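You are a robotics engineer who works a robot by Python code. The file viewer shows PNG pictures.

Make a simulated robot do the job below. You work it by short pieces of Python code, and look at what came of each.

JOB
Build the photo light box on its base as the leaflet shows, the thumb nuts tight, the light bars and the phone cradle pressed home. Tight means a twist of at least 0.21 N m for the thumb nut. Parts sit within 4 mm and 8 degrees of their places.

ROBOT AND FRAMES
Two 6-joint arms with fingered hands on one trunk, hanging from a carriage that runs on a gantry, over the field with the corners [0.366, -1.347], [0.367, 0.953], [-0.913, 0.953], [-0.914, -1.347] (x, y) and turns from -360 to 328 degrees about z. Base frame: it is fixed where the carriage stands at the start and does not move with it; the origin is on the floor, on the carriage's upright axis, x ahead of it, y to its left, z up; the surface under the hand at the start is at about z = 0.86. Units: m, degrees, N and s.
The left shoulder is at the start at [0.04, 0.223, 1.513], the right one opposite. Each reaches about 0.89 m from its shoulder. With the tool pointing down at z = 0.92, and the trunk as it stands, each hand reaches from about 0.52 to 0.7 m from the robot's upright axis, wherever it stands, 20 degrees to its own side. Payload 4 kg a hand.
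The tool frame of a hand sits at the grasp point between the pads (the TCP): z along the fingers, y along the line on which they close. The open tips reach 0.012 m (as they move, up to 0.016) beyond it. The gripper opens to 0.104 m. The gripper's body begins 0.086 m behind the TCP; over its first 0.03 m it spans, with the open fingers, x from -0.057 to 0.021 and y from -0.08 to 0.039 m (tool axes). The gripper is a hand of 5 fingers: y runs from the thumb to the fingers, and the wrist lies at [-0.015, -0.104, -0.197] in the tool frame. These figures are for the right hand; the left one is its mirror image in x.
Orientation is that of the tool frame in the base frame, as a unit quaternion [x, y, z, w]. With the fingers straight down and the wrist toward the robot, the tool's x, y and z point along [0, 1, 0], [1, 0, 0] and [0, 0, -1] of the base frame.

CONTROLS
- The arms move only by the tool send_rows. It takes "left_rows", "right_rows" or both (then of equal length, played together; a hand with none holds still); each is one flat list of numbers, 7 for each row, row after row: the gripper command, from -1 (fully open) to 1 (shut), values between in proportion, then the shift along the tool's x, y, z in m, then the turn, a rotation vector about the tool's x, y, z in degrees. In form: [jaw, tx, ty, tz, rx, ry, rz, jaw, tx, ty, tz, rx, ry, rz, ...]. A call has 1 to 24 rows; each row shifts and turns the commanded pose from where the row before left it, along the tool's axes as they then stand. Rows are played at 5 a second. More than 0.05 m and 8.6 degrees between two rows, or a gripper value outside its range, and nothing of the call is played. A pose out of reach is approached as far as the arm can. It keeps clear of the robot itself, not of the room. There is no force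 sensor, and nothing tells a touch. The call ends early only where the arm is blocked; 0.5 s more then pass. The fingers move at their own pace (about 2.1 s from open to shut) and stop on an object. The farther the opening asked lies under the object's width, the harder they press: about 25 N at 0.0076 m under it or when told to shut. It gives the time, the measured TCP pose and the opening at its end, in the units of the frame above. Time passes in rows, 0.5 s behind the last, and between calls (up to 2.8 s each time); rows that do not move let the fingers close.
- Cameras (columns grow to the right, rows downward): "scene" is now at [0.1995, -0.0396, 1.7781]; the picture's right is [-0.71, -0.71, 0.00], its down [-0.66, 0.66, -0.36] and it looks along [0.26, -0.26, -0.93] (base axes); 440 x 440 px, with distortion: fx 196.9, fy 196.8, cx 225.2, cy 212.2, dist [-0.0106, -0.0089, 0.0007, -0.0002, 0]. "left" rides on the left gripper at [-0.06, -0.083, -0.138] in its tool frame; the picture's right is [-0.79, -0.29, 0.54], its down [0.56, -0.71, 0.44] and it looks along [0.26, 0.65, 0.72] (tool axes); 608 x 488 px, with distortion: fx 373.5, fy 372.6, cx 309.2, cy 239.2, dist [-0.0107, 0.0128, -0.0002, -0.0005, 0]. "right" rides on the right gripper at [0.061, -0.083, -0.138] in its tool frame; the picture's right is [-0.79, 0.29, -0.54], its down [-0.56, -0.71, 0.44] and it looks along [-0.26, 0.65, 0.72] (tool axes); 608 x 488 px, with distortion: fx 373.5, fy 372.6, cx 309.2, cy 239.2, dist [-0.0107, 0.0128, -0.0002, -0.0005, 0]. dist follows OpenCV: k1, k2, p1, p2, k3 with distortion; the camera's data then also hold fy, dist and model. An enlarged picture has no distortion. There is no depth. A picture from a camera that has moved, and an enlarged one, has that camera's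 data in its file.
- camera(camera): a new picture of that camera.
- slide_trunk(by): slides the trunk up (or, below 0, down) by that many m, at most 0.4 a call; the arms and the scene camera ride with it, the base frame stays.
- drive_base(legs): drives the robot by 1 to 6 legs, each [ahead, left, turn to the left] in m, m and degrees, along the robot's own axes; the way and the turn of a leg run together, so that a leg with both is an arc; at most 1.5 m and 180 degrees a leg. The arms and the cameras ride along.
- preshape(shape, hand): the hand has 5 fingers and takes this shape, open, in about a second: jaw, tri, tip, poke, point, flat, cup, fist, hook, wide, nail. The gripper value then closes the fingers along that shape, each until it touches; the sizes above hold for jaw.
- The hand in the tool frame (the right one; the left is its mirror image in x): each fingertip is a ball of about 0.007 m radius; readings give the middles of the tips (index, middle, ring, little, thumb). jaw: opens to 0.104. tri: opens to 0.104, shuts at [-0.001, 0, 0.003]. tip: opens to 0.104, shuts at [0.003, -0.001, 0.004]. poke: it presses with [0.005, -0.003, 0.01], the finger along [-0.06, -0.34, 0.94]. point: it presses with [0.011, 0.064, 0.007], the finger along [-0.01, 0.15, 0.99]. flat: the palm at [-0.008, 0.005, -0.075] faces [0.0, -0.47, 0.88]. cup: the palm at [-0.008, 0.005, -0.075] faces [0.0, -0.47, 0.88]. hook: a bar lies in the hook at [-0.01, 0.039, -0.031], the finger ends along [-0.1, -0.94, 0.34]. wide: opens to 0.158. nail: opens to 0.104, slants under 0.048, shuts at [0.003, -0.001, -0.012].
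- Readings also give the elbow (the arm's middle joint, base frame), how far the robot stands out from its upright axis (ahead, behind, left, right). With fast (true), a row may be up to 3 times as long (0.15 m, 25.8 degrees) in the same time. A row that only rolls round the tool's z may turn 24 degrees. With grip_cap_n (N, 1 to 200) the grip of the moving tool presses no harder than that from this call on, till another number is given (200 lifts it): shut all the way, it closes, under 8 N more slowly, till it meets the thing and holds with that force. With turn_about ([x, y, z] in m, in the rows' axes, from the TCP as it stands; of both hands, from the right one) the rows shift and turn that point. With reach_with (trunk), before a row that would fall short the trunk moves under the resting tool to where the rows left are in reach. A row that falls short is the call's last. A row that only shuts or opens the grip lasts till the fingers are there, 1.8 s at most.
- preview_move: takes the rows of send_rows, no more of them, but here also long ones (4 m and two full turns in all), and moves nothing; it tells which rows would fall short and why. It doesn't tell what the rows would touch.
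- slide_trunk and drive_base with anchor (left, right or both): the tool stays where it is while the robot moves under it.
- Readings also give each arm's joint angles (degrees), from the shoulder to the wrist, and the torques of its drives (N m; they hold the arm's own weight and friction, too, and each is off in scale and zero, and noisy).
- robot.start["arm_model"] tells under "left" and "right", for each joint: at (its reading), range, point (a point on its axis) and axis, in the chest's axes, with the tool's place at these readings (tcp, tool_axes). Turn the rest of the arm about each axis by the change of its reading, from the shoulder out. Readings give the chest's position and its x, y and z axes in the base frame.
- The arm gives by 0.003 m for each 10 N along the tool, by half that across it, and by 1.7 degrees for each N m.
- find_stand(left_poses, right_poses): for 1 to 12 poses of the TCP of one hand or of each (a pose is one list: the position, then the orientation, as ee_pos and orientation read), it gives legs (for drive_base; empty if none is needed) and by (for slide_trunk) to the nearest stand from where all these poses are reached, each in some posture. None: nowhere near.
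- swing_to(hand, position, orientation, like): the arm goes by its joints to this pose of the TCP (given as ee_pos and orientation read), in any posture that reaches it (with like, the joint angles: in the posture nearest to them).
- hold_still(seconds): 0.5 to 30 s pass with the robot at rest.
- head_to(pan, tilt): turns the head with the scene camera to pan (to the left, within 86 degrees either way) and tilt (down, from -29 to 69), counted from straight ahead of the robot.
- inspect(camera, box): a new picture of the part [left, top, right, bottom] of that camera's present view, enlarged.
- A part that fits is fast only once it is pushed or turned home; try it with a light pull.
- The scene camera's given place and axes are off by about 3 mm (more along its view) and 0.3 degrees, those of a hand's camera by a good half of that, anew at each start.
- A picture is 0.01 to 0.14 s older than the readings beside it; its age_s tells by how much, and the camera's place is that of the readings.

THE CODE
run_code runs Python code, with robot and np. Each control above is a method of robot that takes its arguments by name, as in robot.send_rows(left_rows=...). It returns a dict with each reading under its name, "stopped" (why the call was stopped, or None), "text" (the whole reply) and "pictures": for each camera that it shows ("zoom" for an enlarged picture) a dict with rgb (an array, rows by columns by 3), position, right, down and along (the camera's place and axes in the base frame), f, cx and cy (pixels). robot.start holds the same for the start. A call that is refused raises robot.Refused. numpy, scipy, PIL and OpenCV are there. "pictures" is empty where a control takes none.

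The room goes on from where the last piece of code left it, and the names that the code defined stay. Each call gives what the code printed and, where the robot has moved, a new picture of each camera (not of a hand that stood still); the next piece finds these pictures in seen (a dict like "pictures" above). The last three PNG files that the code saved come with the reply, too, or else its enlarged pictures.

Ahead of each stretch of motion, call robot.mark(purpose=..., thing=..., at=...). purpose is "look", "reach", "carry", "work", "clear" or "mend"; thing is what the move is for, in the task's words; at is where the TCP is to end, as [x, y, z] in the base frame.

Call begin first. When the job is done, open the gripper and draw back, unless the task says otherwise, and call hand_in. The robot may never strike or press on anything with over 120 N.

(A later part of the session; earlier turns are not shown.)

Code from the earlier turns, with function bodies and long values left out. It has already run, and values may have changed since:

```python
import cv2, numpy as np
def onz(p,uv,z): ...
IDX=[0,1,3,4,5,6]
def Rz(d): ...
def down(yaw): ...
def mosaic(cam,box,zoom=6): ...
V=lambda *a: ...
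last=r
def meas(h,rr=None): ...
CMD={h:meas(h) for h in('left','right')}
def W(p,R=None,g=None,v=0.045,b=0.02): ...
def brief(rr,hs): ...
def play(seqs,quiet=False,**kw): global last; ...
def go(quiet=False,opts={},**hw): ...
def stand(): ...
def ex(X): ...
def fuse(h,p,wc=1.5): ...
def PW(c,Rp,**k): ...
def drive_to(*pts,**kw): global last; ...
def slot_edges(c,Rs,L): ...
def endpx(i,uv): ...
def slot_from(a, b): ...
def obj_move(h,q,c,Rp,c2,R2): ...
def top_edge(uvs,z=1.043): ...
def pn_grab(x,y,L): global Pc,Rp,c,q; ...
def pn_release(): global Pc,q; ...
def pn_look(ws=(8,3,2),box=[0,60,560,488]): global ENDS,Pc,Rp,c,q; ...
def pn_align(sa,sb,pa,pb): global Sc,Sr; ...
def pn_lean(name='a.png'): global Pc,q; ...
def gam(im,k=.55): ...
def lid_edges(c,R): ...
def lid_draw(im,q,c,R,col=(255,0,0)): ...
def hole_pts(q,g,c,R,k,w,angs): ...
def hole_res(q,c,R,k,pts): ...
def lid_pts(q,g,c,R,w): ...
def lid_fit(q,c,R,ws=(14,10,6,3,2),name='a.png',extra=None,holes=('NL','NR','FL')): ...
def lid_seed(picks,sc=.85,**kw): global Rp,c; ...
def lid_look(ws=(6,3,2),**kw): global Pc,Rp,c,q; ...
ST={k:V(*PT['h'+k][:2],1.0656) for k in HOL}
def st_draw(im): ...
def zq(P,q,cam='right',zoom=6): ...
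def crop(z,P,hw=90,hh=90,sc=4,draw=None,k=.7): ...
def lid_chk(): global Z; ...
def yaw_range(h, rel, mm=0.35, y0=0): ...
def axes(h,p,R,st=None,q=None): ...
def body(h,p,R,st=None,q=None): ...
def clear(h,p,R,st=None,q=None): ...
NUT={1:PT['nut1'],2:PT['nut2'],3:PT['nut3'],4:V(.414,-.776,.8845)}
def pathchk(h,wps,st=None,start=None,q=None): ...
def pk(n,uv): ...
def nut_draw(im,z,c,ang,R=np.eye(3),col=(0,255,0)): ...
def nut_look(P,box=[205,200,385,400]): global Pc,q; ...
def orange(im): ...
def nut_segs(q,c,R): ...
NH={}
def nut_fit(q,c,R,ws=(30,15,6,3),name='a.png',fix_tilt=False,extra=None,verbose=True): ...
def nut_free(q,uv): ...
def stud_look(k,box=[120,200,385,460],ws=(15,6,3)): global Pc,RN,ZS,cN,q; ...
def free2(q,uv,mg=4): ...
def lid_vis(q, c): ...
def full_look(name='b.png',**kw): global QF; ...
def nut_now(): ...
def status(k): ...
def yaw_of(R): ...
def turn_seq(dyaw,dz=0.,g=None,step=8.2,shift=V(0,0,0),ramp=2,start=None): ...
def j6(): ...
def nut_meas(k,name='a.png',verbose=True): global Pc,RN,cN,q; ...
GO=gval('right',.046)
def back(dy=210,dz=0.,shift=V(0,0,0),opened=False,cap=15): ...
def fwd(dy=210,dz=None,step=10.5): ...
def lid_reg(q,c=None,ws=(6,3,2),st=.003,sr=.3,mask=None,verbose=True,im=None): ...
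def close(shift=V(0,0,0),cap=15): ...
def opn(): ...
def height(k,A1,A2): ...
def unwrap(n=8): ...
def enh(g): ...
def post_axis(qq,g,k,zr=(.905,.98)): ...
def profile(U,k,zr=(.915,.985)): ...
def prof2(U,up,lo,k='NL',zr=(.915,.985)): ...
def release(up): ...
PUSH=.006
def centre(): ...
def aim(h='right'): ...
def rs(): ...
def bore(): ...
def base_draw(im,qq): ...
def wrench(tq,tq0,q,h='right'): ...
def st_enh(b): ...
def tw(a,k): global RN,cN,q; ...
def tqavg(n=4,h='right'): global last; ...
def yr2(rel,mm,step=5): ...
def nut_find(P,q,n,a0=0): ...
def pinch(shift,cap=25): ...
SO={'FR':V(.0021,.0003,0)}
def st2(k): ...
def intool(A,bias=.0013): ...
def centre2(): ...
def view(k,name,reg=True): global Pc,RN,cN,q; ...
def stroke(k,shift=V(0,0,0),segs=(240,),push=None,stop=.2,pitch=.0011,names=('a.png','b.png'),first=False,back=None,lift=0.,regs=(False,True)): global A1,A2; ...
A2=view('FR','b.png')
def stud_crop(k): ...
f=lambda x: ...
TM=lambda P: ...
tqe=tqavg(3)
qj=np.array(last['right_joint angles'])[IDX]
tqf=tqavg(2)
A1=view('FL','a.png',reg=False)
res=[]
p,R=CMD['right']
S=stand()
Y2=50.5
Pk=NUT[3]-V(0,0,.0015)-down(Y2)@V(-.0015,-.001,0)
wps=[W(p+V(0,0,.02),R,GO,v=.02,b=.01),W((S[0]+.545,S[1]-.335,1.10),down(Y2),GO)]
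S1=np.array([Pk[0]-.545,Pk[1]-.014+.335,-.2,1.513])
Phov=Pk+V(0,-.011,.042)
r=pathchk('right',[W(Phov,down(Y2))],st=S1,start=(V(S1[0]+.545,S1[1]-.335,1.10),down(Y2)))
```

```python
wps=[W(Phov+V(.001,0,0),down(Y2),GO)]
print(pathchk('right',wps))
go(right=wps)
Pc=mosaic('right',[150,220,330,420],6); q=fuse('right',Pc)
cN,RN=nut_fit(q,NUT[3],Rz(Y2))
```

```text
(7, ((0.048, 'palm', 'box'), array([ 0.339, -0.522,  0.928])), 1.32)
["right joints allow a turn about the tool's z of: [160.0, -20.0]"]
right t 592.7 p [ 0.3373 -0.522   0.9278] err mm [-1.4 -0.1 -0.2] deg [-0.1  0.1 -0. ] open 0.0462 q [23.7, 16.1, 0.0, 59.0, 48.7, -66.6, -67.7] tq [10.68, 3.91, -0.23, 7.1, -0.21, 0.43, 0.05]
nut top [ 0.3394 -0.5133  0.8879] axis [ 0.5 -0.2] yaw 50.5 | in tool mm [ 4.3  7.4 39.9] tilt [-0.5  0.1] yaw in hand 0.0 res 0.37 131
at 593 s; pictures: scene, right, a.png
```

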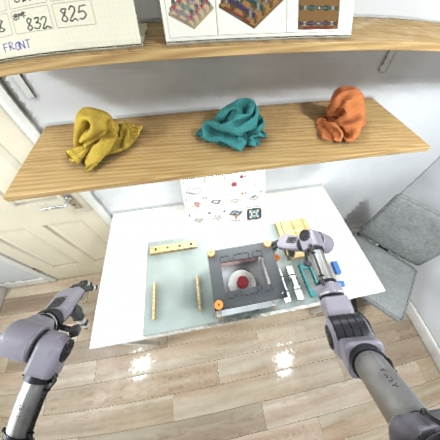

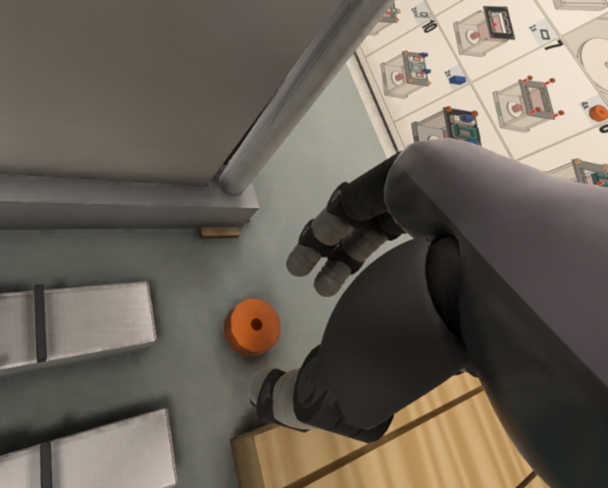

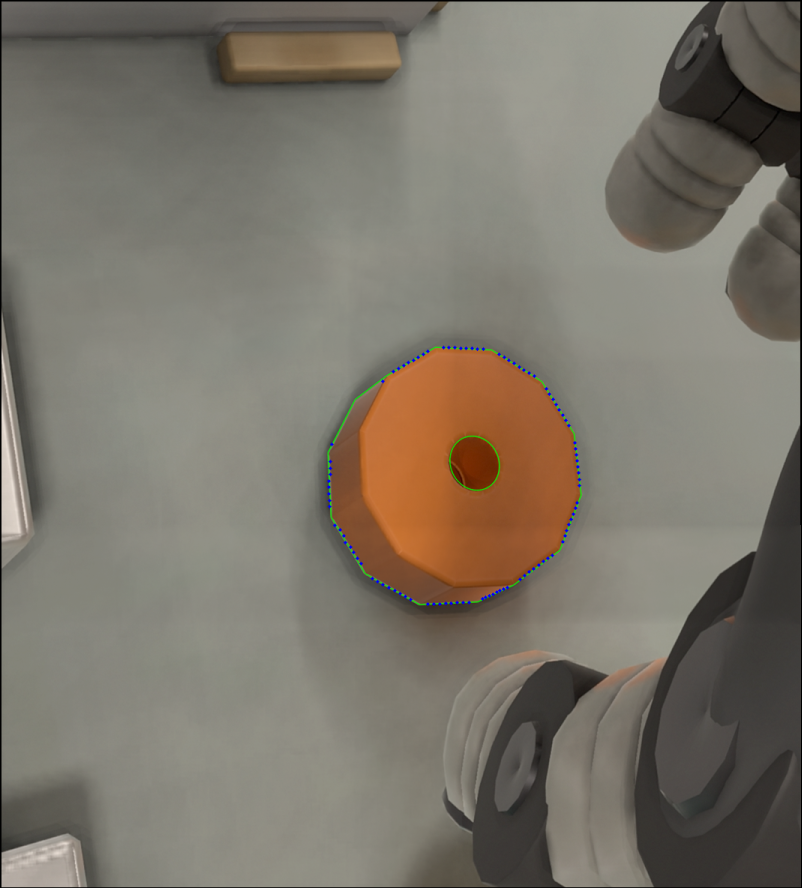

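```python
p,R=CMD['right']; d=R@V(.0058,.009,.0414)
go(right=[W(p+d*V(1,1,.5),R,GO,v=.015,b=.008),W(p+d,R,GO,v=.015)])
NH['c']=V(-.0015,-.0015,-.0015)
nut_look(None); cN,RN=nut_fit(q,q['tp']+q['tR']@NH['c'],q['tR']@NH['R'],ws=(25,12,6,3))
d=intool((0,0,NH['c']))-V(-.0018,-.0013,-.001); print(d*1000)
```

```text
["right joints allow a turn about the tool's z of: [140.0, -10.0]"]
right t 593.9 p [ 0.3388 -0.5105  0.8877] err mm [-1.1  0.7  1.1] deg [ 0.   0.1 -0. ] open 0.0462 q [28.4, 13.7, 0.0, 44.7, 49.8, -59.9, -75.6] tq [11.14, 3.48, -0.29, 6.62, -0.13, 0.37, 0.01]
nut top [ 0.3399 -0.5147  0.8877] axis [-0.4  0.5] yaw 50.1 | in tool mm [-2.9 -2.9 -0.7] tilt [0.7 0.1] yaw in hand -0.4 res 0.35 97
[-1.7499 -0.7963  1.6394]
at 594 s; pictures: scene, right, a.png
```

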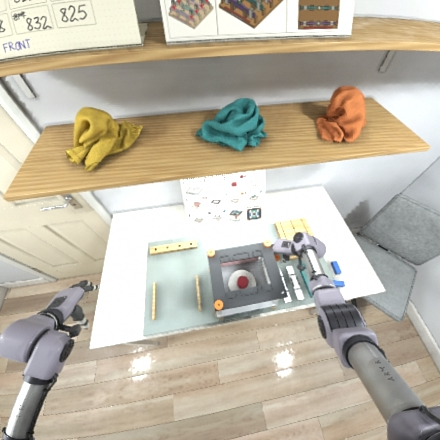

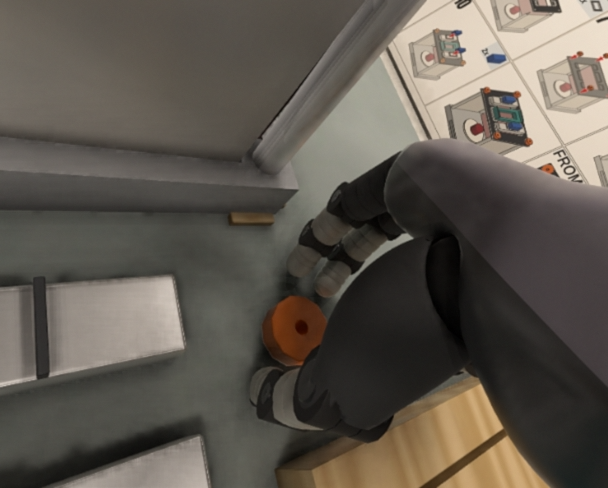

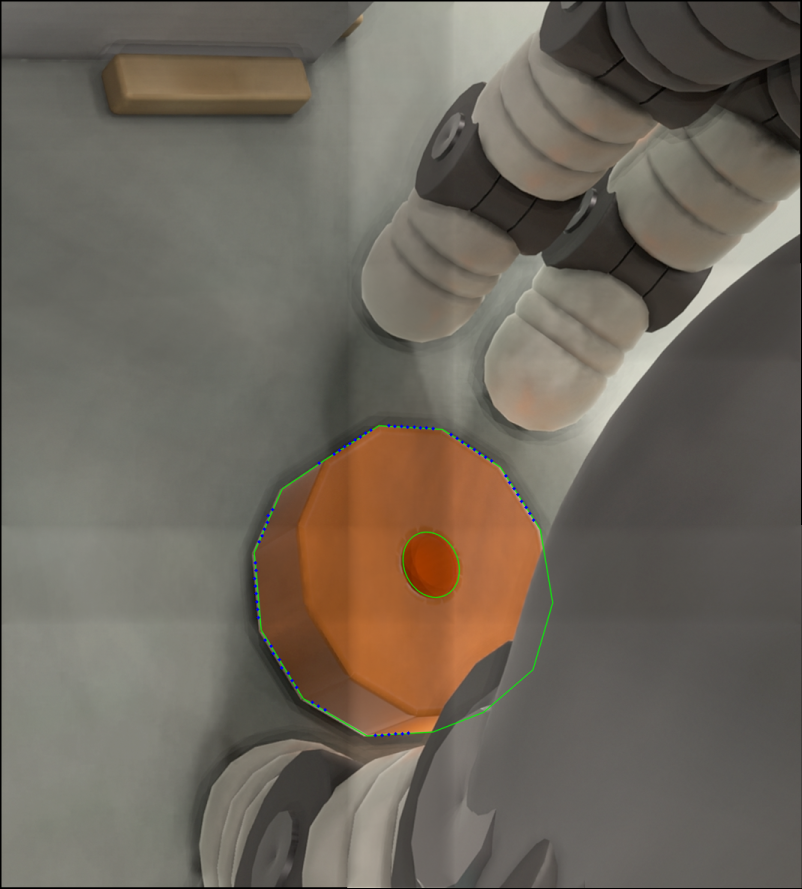

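```python
p,R=CMD['right']; pinch(R@V(-.0014,-.001,.0005),15)
robot.mark(purpose='carry',thing='thumb nut',at=[float(x) for x in ST['NR']+V(0,0,.008)])
rs(); p,R=CMD['right']; S=stand()
nut_look(None); cN,RN=nut_fit(q,q['tp']+q['tR']@NH['c'],q['tR']@NH['R'],ws=(25,12,6,3),name=None)
wps=[W(p+V(0,-.002,.025),R,v=.015,b=.012),W(p+V(.005,-.016,.06),R,b=.03),W((S[0]+.565,S[1]-.338,1.10),down(85))]
r=pathchk('right',wps); print(r); assert r[1][0][0]>.02 and r[2]>.3 and np.abs(NH['c']).max()<.004
go(right=wps)
nut_look(None); cN,RN=nut_fit(q,q['tp']+q['tR']@NH['c'],q['tR']@NH['R'],ws=(25,12,6,3),name=None)
assert np.abs(NH['c']).max()<.004
tgt=ST['NR']+V(.002,0,0)-down(85)@V(-.0022,-.0005,0)
drive_to(stand()[:2]+(tgt-CMD['right'][0])[:2]); rs()
full_look(); stud_look('NR')
qq={**Pc,**{a:QF[a] for a in('position','right','down','along','tp','tR')}}; o0=stud_crop('NR')
```

```text
["right joints allow a turn about the tool's z of: [140.0, -10.0]"]
right t 596.0 p [ 0.3393 -0.5123  0.8857] err mm [-1.1  0.6 -0.4] deg [-0.1  0.1 -0. ] open 0.0225 q [29.0, 13.8, 0.0, 43.5, 50.1, -59.6, -76.3] tq [11.56, 3.44, -0.36, 6.05, 0.0, 0.37, -0.03]
nut top [ 0.3395 -0.514   0.8876] axis [-0.7  0.2] yaw 49.4 | in tool mm [-0.7 -0.7 -1.7] tilt [ 0.7 -0.3] yaw in hand -1.1 res 0.4 89
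(10, ((0.029, 'thumb', 'rack'), array([ 0.34 , -0.514,  0.895])), 0.71)
["right joints allow a turn about the tool's z of: [240.0, -40.0]"]
right t 598.5 p [ 0.3589 -0.5314  1.1007] err mm [-0.5 -0.4  0.7] deg [-0.3  0.   0.1] open 0.0214 q [39.2, 19.8, 0.0, 65.1, 53.8, -104.4, -83.4] tq [13.31, 3.8, -0.24, 6.38, -0.05, 0.1, 0.04]
nut top [ 0.3595 -0.5313  1.1031] axis [-0.4  0.8] yaw 84.0 | in tool mm [-0.3 -0.4 -2.7] tilt [0.4 0.6] yaw in hand -1.0 res 0.29 95
stand [-0.4206 -0.0936  0.2349  1.5127]
left [-0.0069  0.3084  1.1004]
right [ 0.1473 -0.4316  1.1002]
reg: TCP shift mm [-1.7  1.7 -0.1] rot [-0.08 -0.06 -0.34] res 0.05 0.26 [5, 60, 60, 21, 25, 26, 3]
nut top [ 0.1475 -0.4324  1.1032] axis [-0.2  1.1] yaw 84.4 | in tool mm [-0.2 -0.6 -3.1] tilt [0.3 0.8] yaw in hand -0.7 res 0.39 95
696 752
at 600 s; pictures: scene, right, left, b.png, a.png, c.png
```

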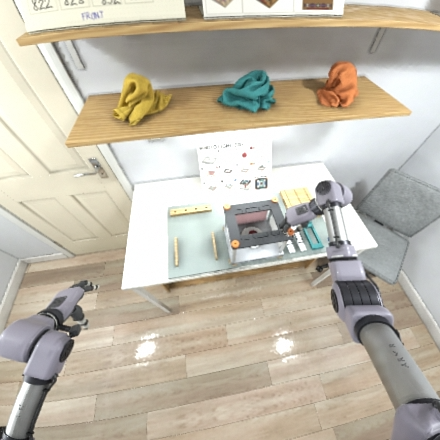

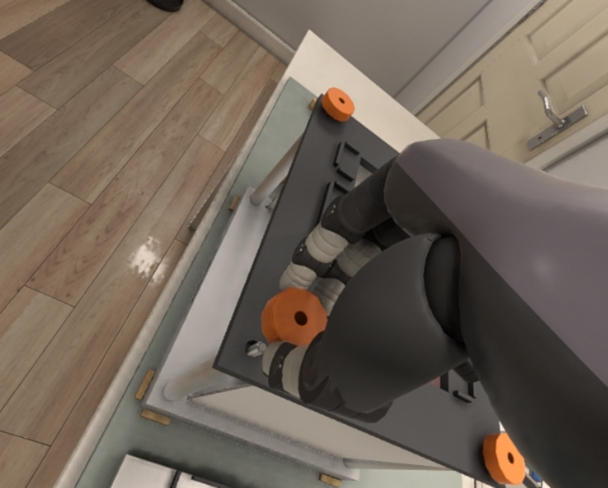

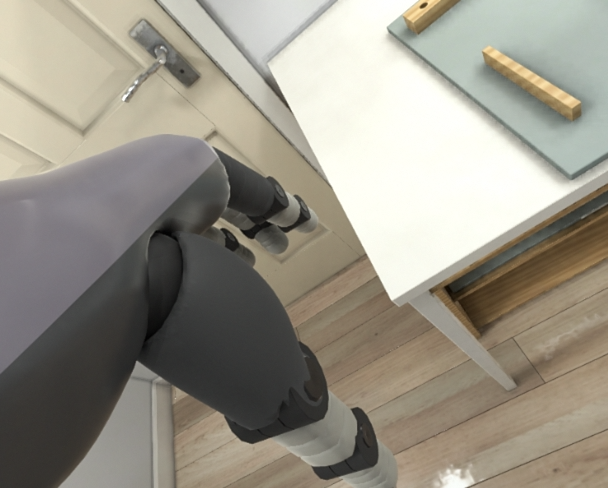

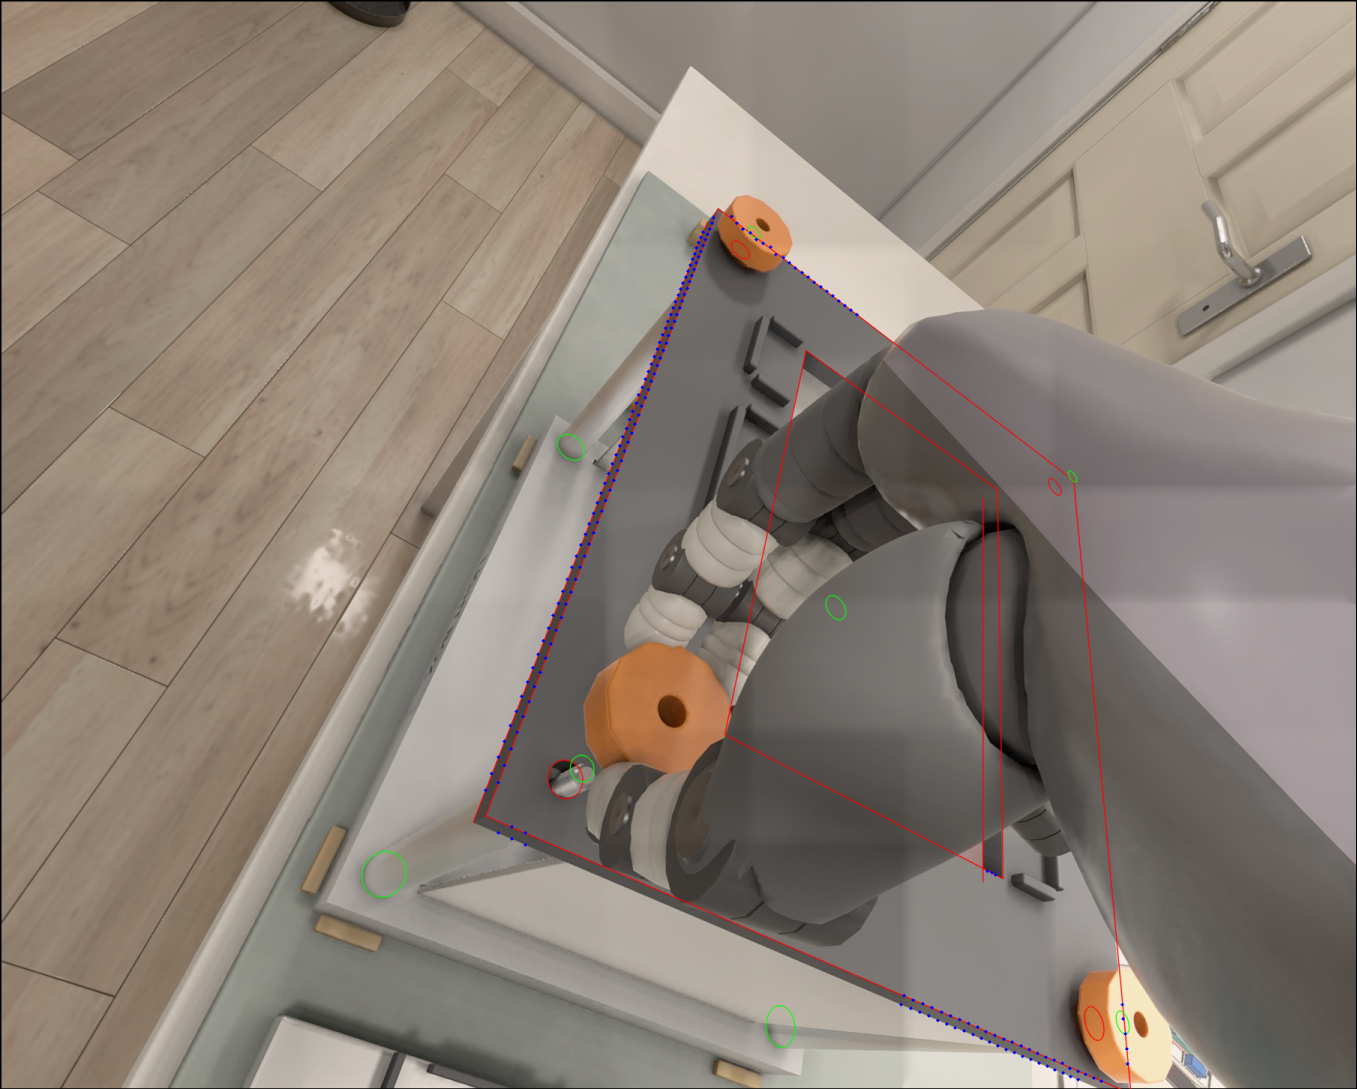

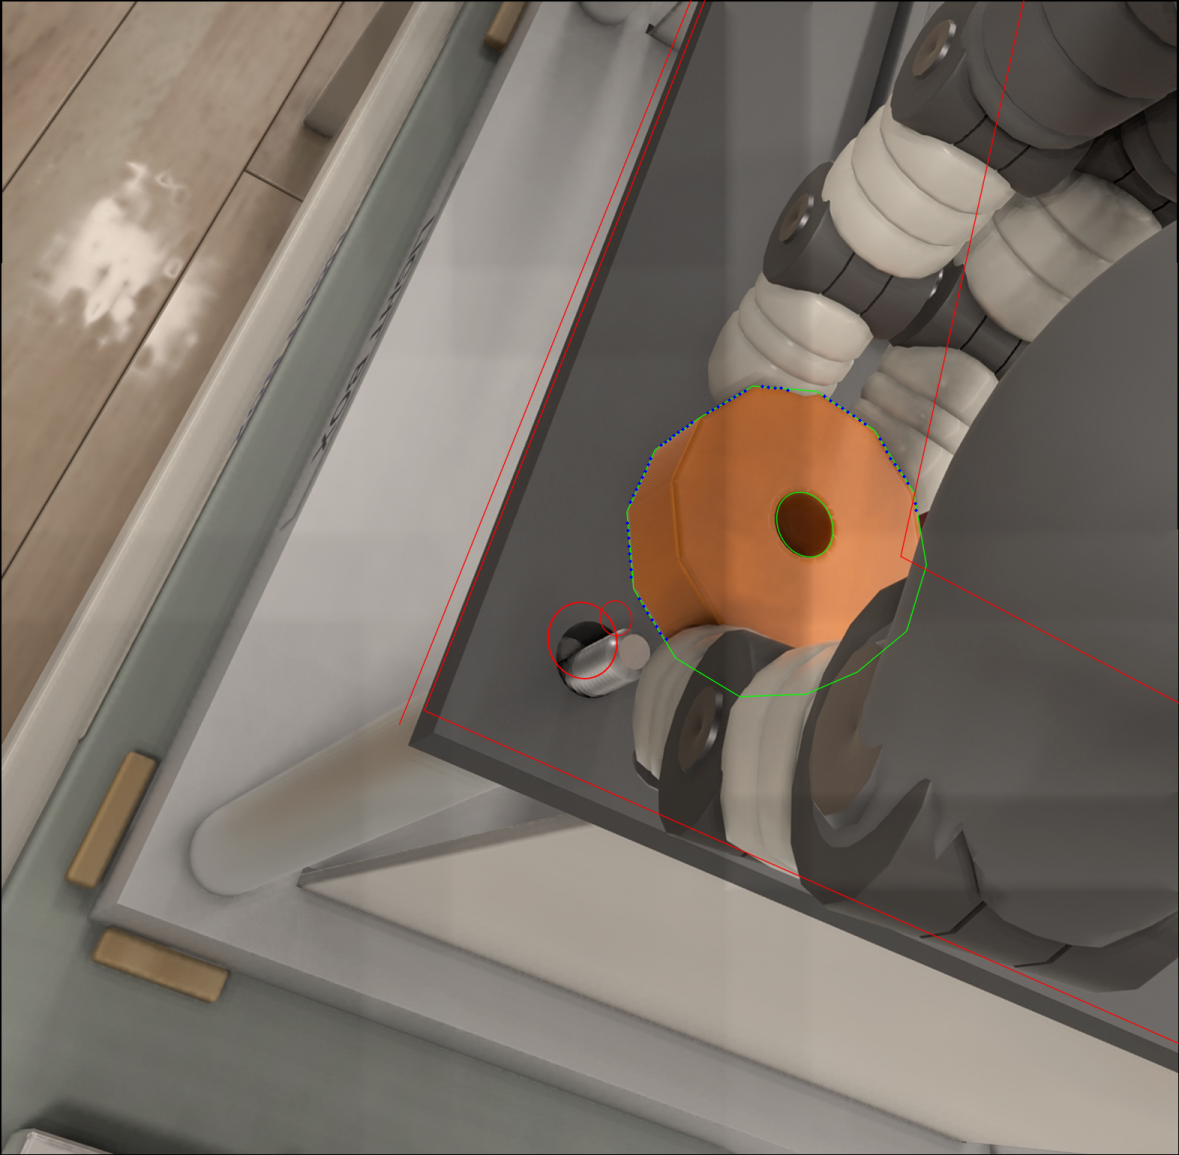

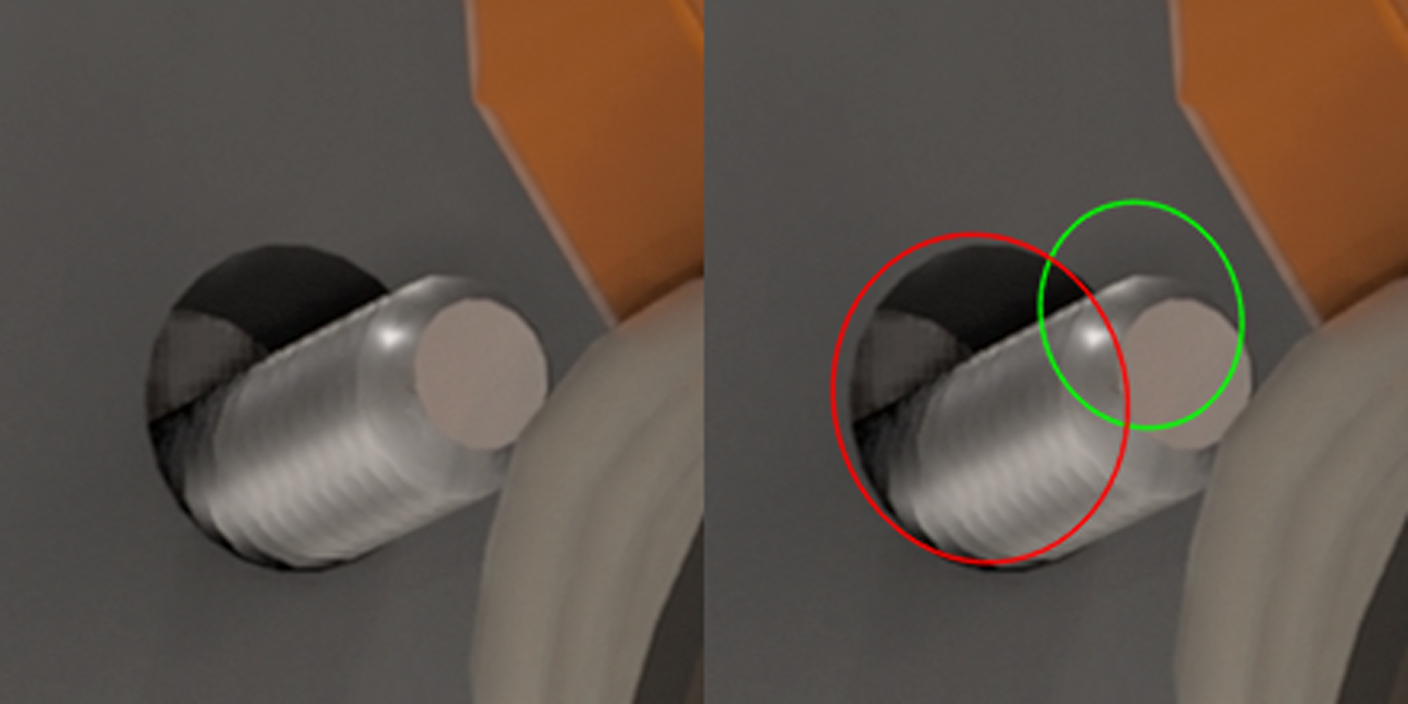

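```python
SO['NR']=onz(qq,o0+V(481,374)/3.2,1.0656)-ST['NR']; print(SO['NR'])
NCk=intool((0,0,NH['c']),.0011); print(NCk)
bot=QF['tp']+QF['tR']@(NCk-NH['R'][:,2]*.008); off=bot-ST['NR']-SO['NR']; print(off*1000)
tq0=np.array(last['right_joint torques'])
p,R=CMD['right']; dz=(1.0556+.0275)-(QF['tp']+QF['tR']@NCk)[2]
go(right=[W(p+V(-off[0],-off[1],dz),R,v=.008)])
o=st2('NR')
```

```text
[ 0.0018 -0.001   0.    ]
[-0.0007  0.0001 -0.002 ]
[-0.7692  4.4713 28.4325]
["right joints allow a turn about the tool's z of: [230.0, -30.0]"]
right t 602.1 p [ 0.1484 -0.4358  1.0812] err mm [0.2 0.7 0. ] deg [-0.1  0.1  0.1] open 0.0214 q [40.1, 19.5, 0.0, 60.0, 52.6, -101.9, -86.9] tq [13.15, 4.2, -0.25, 6.78, 0.02, 0.03, 0.0]
reg: TCP shift mm [-1.7  1.1 -0.4] rot [-0.08 -0.07 -0.33] res 0.23 0.27 [60, 60, 23, 28, 29, 3]
nut top off [-0.  -0.2 27.2] N -0.4
nut top [ 0.1482 -0.4367  1.0843] axis [-0.2  1. ] yaw 84.4 | in tool mm [-0.2 -0.6 -3.1] tilt [0.3 0.8] yaw in hand -0.8 res 0.34 96
at 602 s; pictures: scene, right, a.png
```

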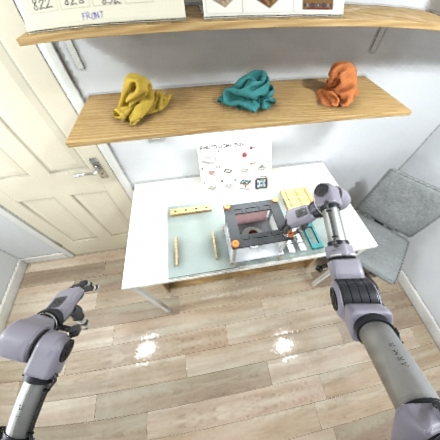

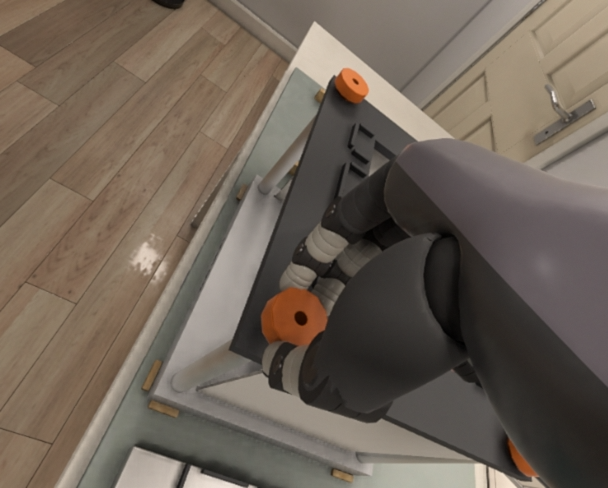

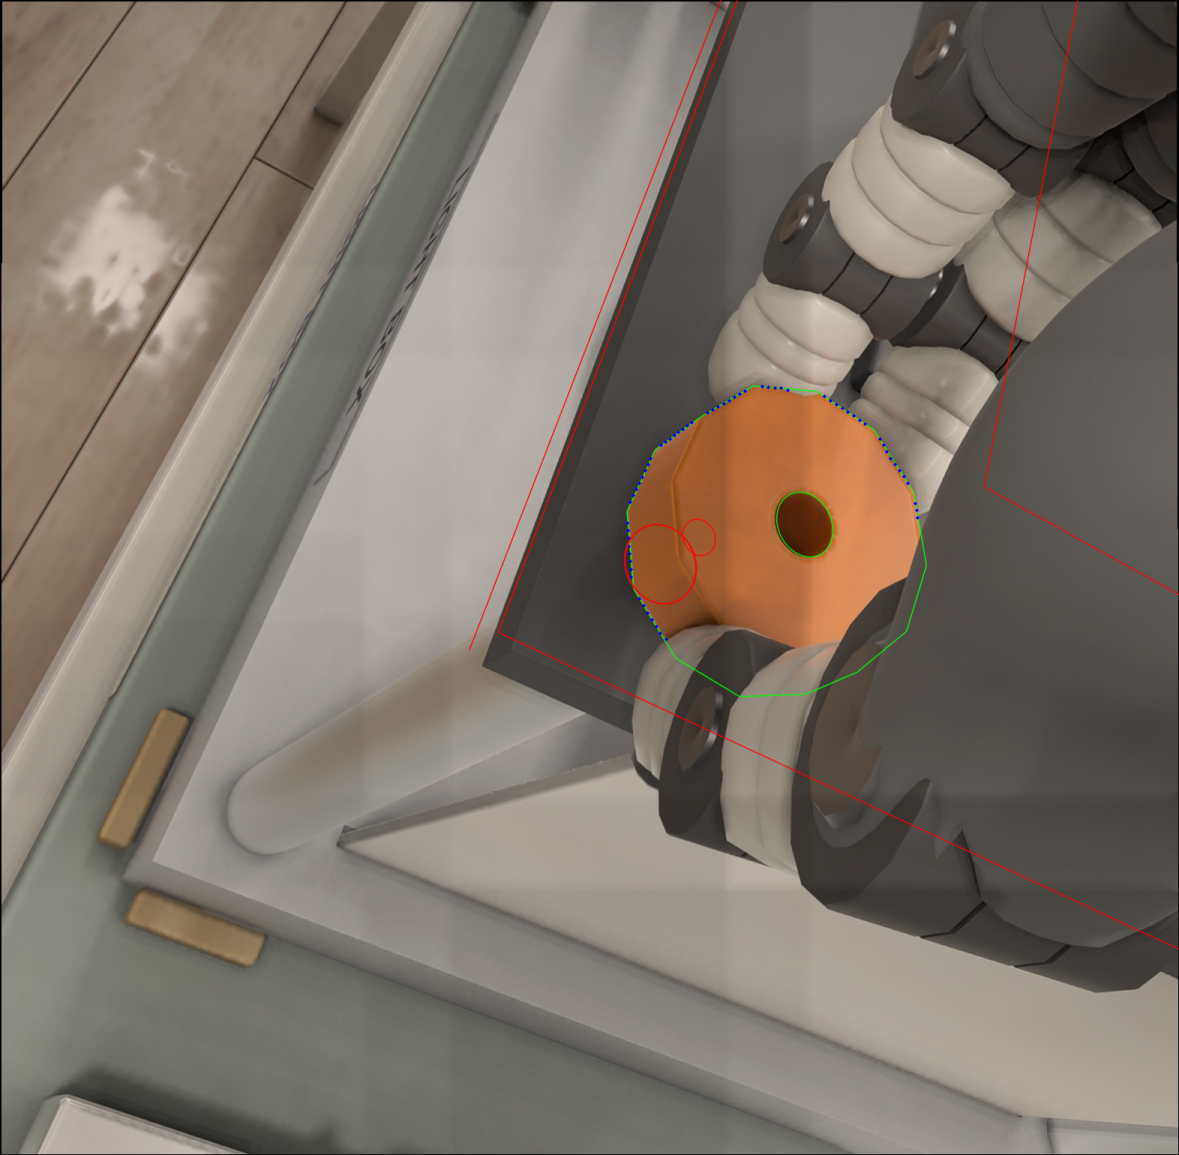

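```python
tq0=np.array(last['right_joint torques'])
p,R=CMD['right']
go(right=[W(p+V(0,0,-.0082),R,v=.003)])
o=st2('NR')
```

```text
["right joints allow a turn about the tool's z of: [230.0, -20.0]"]
right t 603.0 p [ 0.1486 -0.4359  1.0726] err mm [ 0.4  0.6 -0.4] deg [-0.1  0.1  0.1] open 0.0214 q [40.1, 19.3, 0.0, 58.5, 52.2, -101.0, -87.9] tq [12.78, 4.44, -0.31, 6.73, 0.05, 0.03, 0.07]
reg: TCP shift mm [-2.2  0.6  0.4] rot [-0.1  -0.06 -0.36] res 0.22 0.29 [60, 57, 25, 29, 24, 4, 3]
nut top off [-0.2 -0.4 19.6] N 0.3
nut top [ 0.1485 -0.4365  1.0759] axis [0.4 0.3] yaw 84.3 | in tool mm [-0.2 -0.7 -3.1] tilt [-0.3  0.1] yaw in hand -0.8 res 0.37 98
at 603 s; pictures: scene, right, a.png
```

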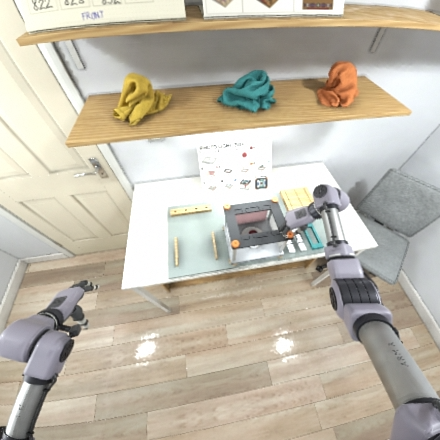

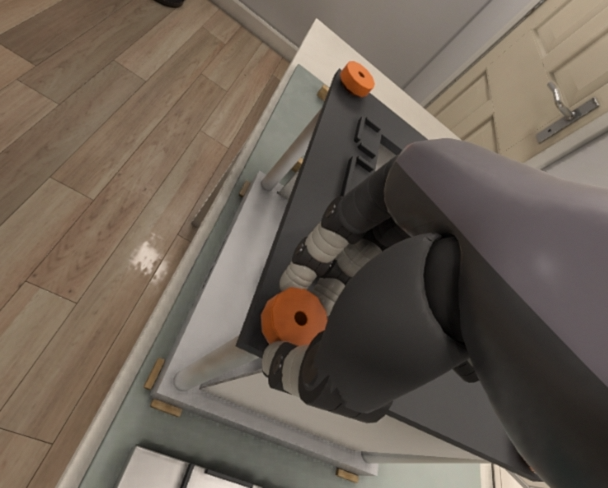

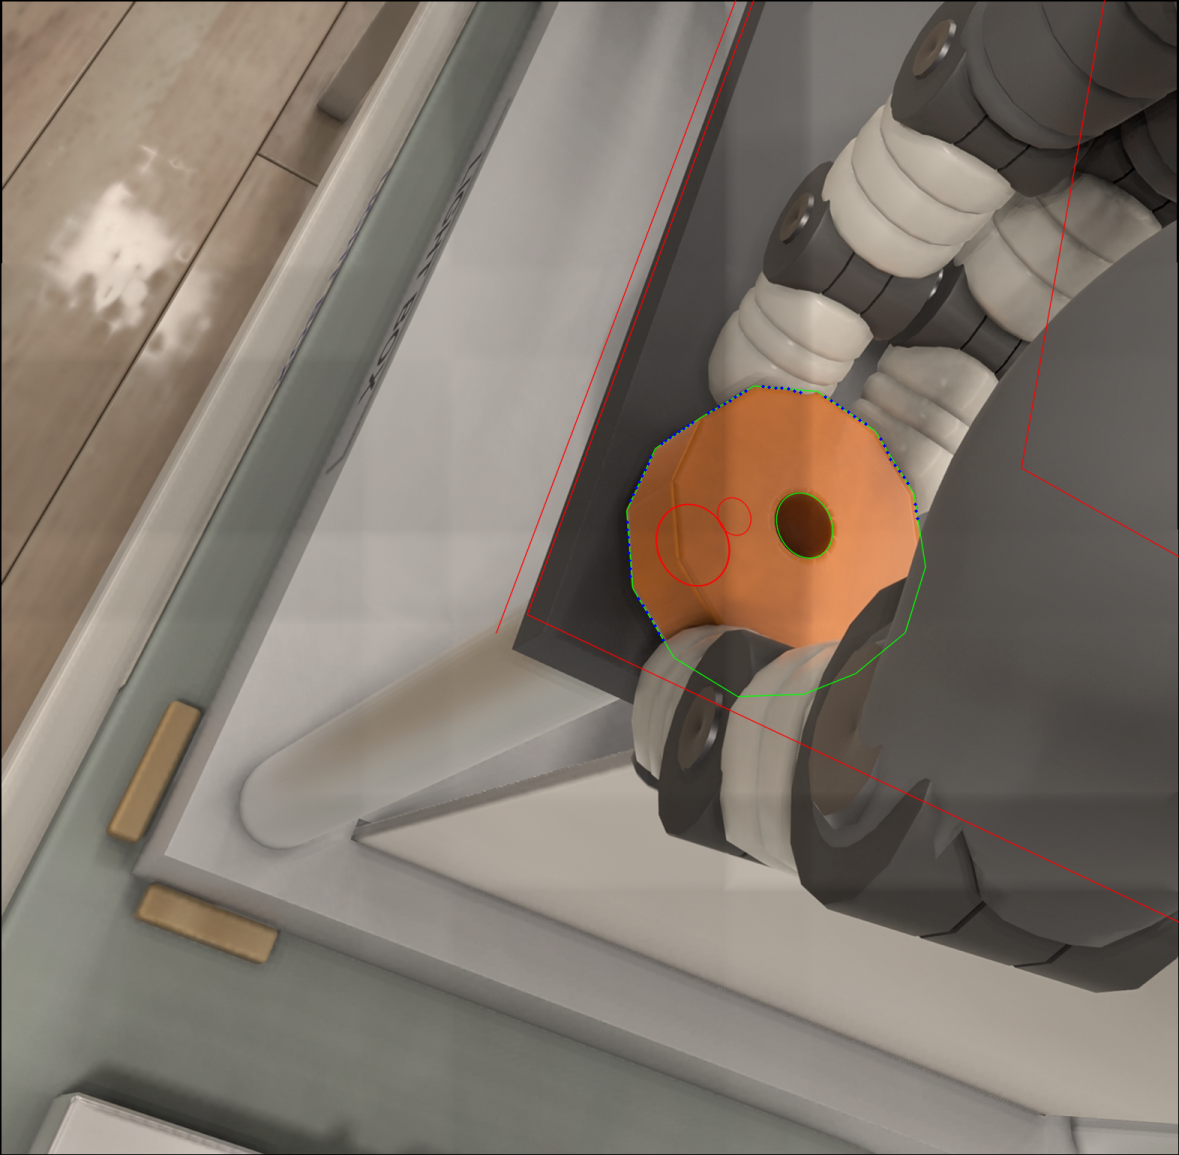

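```python
def stroke(k,shift=V(0,0,0),segs=(240,),push=None,stop=.2,pitch=.0011,names=('a.png','b.png'),first=False,back=None,lift=0.,regs=(False,True)):
    global A1,A2
    push=PUSH if push is None else push
    if not first: close(shift,cap=25)
    done=0
    for i,a in enumerate(segs):
        sh=shift if (first and i==0) else V(0,0,0)
        s=turn_seq(-a,dz=-a/360*pitch,step=11.6,g=1.,start=(CMD['right'][0]+sh-V(0,0,push if i==0 else 0),CMD['right'][1]))
        if i==0: p,R=CMD['right']; s=[(p+sh-V(0,0,push*.5),R,1.)]+s
        play({'right':s},quiet=True,grip_cap_n=25); done+=a; t=last['right_joint torques']
        print('  turned',done,'err z %.1f'%((meas('right')[0]-CMD['right'][0])[2]*1000),'tq',t)
        if abs(j6())>stop or abs(t[5])>1.2 or t[4]>.7 or t[4]<-1.9: print('TWIST OR SIDE FORCE UP'); return None
    release(push+lift); A1=view(k,names[0],regs[0])
    play({'right':turn_seq(back or done,step=15,g=GO,ramp=3)},quiet=True); A2=view(k,names[1],regs[1]); return A2[3]
robot.mark(purpose='work',thing='thumb nut',at=[float(x) for x in ST['NR']+V(0,0,.004)])
BORE=[]
rs(); h=stroke('NR',segs=(223,),first=True,back=240,push=.0055,regs=(False,False),names=(None,'b.png'))
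if h is not None:
    sh=centre2(); bore()
    if np.abs(sh).max()<.004:
        rs(); h=stroke('NR',shift=sh,regs=(False,False),names=('a.png','b.png')); sh=centre2(); bore()
```

```text
turned 223 err z 4.9 tq [11.69, 2.5, -0.5, 3.71, -0.82, 0.33, 0.19]
  raw top: size 19.38 axis 15.81 off [ 4.3 -0.5] TCPz 1.0724 in tool [-3.2 -4.3 -2.6] tilt [ 0.1 -1. ] phase -0.6
  raw top: size 18.85 axis 17.35 off [ 4.  -3.3] TCPz 1.0727 in tool [-1.9 -1.  -1.7] tilt [-0.2 -0.1] phase 0.0
  hand should move by mm [array([0.1, 2.5, 0.6]), array([ 0.2,  1.5, -0.3])]
  turned 240 err z 5.3 tq [12.1, 0.44, -0.52, 4.46, -0.15, 0.49, 0.01]
  raw top: size 18.43 axis 14.11 off [ 4.8 -0.3] TCPz 1.0723 in tool [-1.3 -3.3 -1.7] tilt [-0.  -0.4] phase 0.0
  raw top: size 17.89 axis 17.38 off [ 3.5 -2.2] TCPz 1.0730 in tool [-1.6 -1.8 -0.5] tilt [-0.1 -0.2] phase -0.1
  hand should move by mm [array([ 0.7,  0.5, -0.3]), array([ 0.1,  0.7, -1.5])]
at 627 s; pictures: scene, right, a.png, b.png, c.png
```

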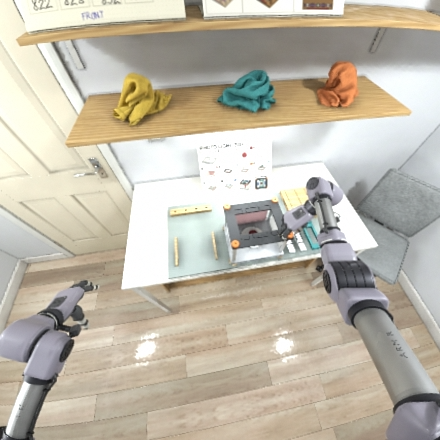

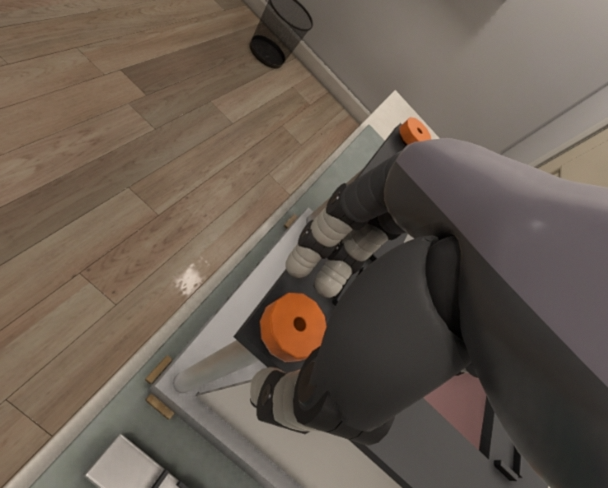

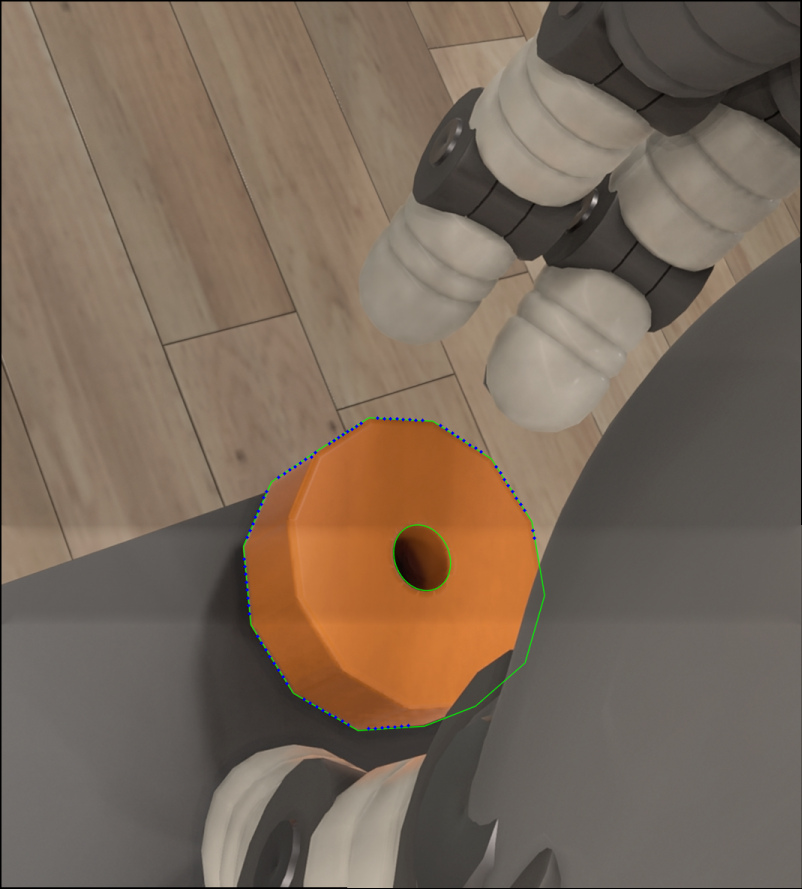

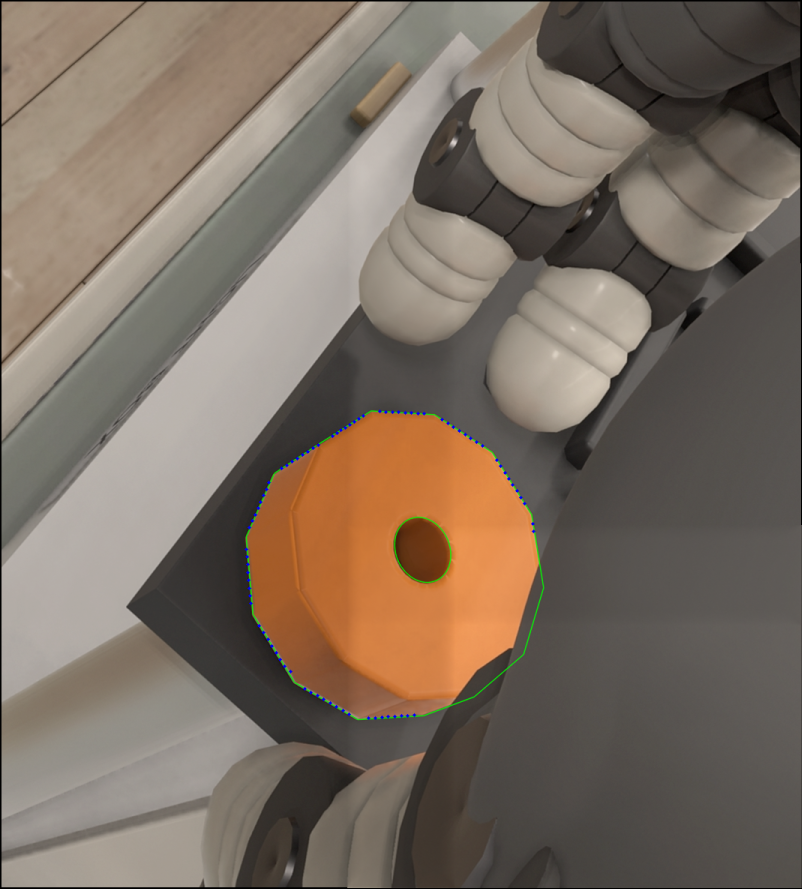

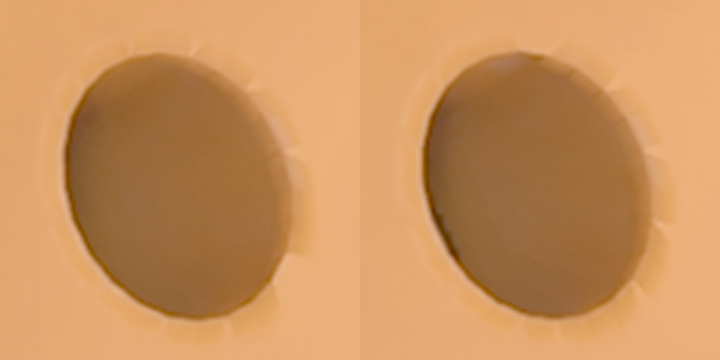

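```python
for i in range(3):
    rs(); h=stroke('NR',shift=sh,regs=(False,False),names=(None,'b.png'),lift=.0015 if i==2 else 0)
    if h is None: break
    sh=centre2(); bore()
    if np.abs(sh[:2]).max()>.003: break
```

```text
turned 240 err z 4.6 tq [12.57, 0.2, -0.24, 4.72, -0.58, -0.18, 0.01]
  raw top: size 17.94 axis 13.58 off [ 4.8 -0.2] TCPz 1.0722 in tool [-0.7 -2.8 -1.3] tilt [0.3 0.3] phase -1.2
  raw top: size 17.34 axis 16.43 off [ 4.7 -3.2] TCPz 1.0721 in tool [-2.1 -3.8 -0.8] tilt [ 0.6 -0.5] phase -1.2
  hand should move by mm [array([ 0.8, -0.3, -0.7]), array([ 1. , -1.2, -1.2])]
  turned 240 err z 5.2 tq [12.64, 0.67, -0.09, 4.62, -0.6, -0.14, -0.01]
  raw top: size 17.03 axis 14.22 off [ 3.7 -0.1] TCPz 1.0713 in tool [-1.5 -2.7 -1.3] tilt [-0.   0.2] phase -2.4
  raw top: size 17.50 axis 16.33 off [ 2.7 -2.4] TCPz 1.0714 in tool [-0.3 -2.6 -1.7] tilt [ 0.5 -0.6] phase -2.0
  hand should move by mm [array([ 0.1,  0.2, -0.7]), array([-1.1, -0.4, -0.3])]
  turned 240 err z 4.6 tq [12.19, -0.31, -0.09, 4.37, -0.17, 0.53, 0.0]
  raw top: size 16.62 axis 13.04 off [4.2 0.3] TCPz 1.0717 in tool [-1.6 -3.5 -0.5] tilt [0.1 0.6] phase -0.9
  raw top: size 16.37 axis 16.86 off [ 4.  -1.7] TCPz 1.0717 in tool [-2.2 -2.1 -0.3] tilt [ 0.4 -0.3] phase -0.8
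  hand should move by mm [array([ 0.6,  0.8, -1.5]), array([ 0.7,  0.5, -1.7])]
at 667 s; pictures: scene, b.png, c.png
```

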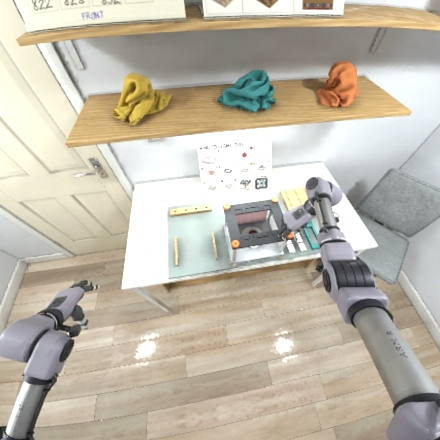

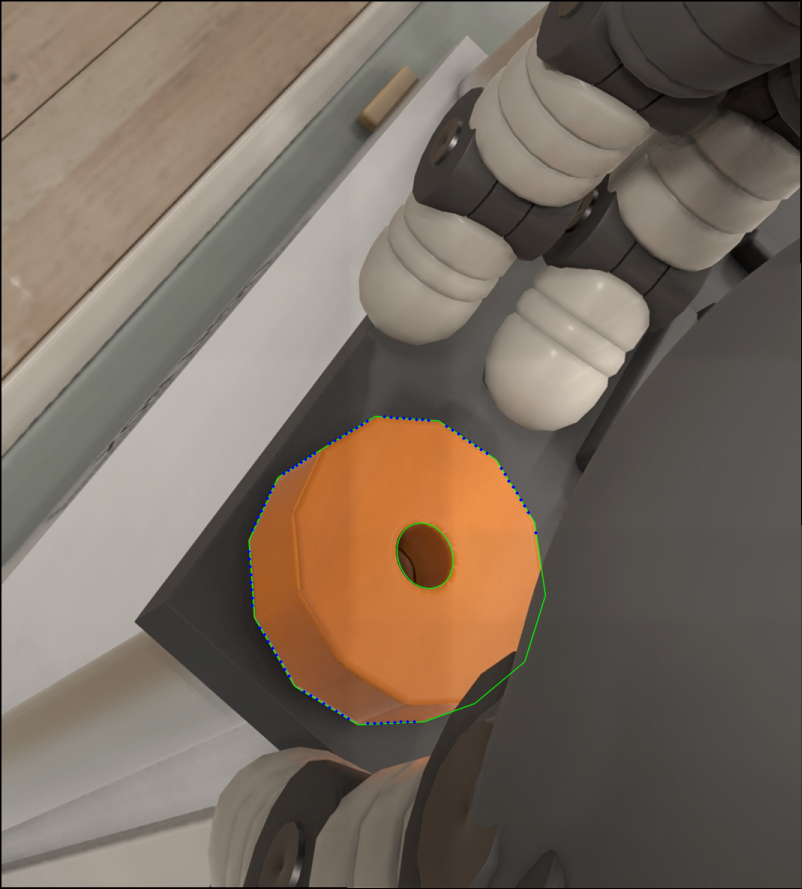

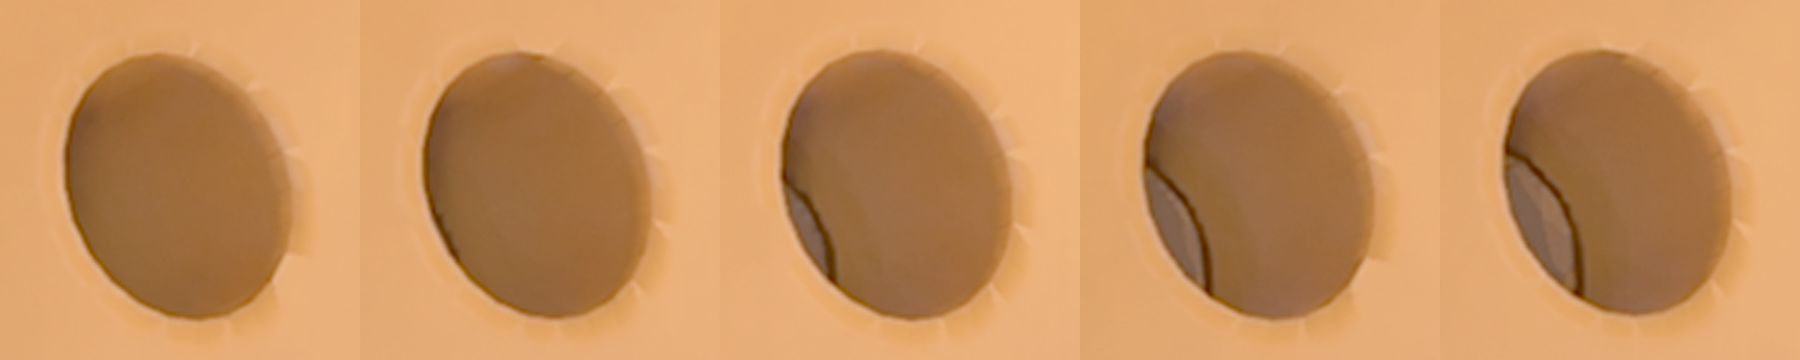

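```python
rs(); h=stroke('NR',shift=V(sh[0]*.6,sh[1]*.8,-.001),segs=(180,60),regs=(False,False),names=(None,'b.png'),lift=.002,stop=.16)
if h is not None: sh=centre2(); bore()
else: tw(0,'NR')
```

```text
turned 180 err z 3.9 tq [10.03, 0.86, -0.58, 4.69, -0.89, -0.02, -0.03]
  turned 240 err z 5.0 tq [12.36, 0.5, -0.3, 4.72, -0.43, -0.67, -0.01]
  raw top: size 15.92 axis 12.94 off [3.8 0.1] TCPz 1.0731 in tool [-1.2 -2.7  1.6] tilt [-0.   0.3] phase -2.3
  raw top: size 15.88 axis 14.59 off [ 2.8 -2.5] TCPz 1.0728 in tool [-1.  -2.9  1.4] tilt [ 0.4 -0.5] phase -1.9
  hand should move by mm [array([ 0.3,  0. , -3.6]), array([-0.4, -0.5, -3.4])]
at 681 s; pictures: scene, b.png, c.png
```

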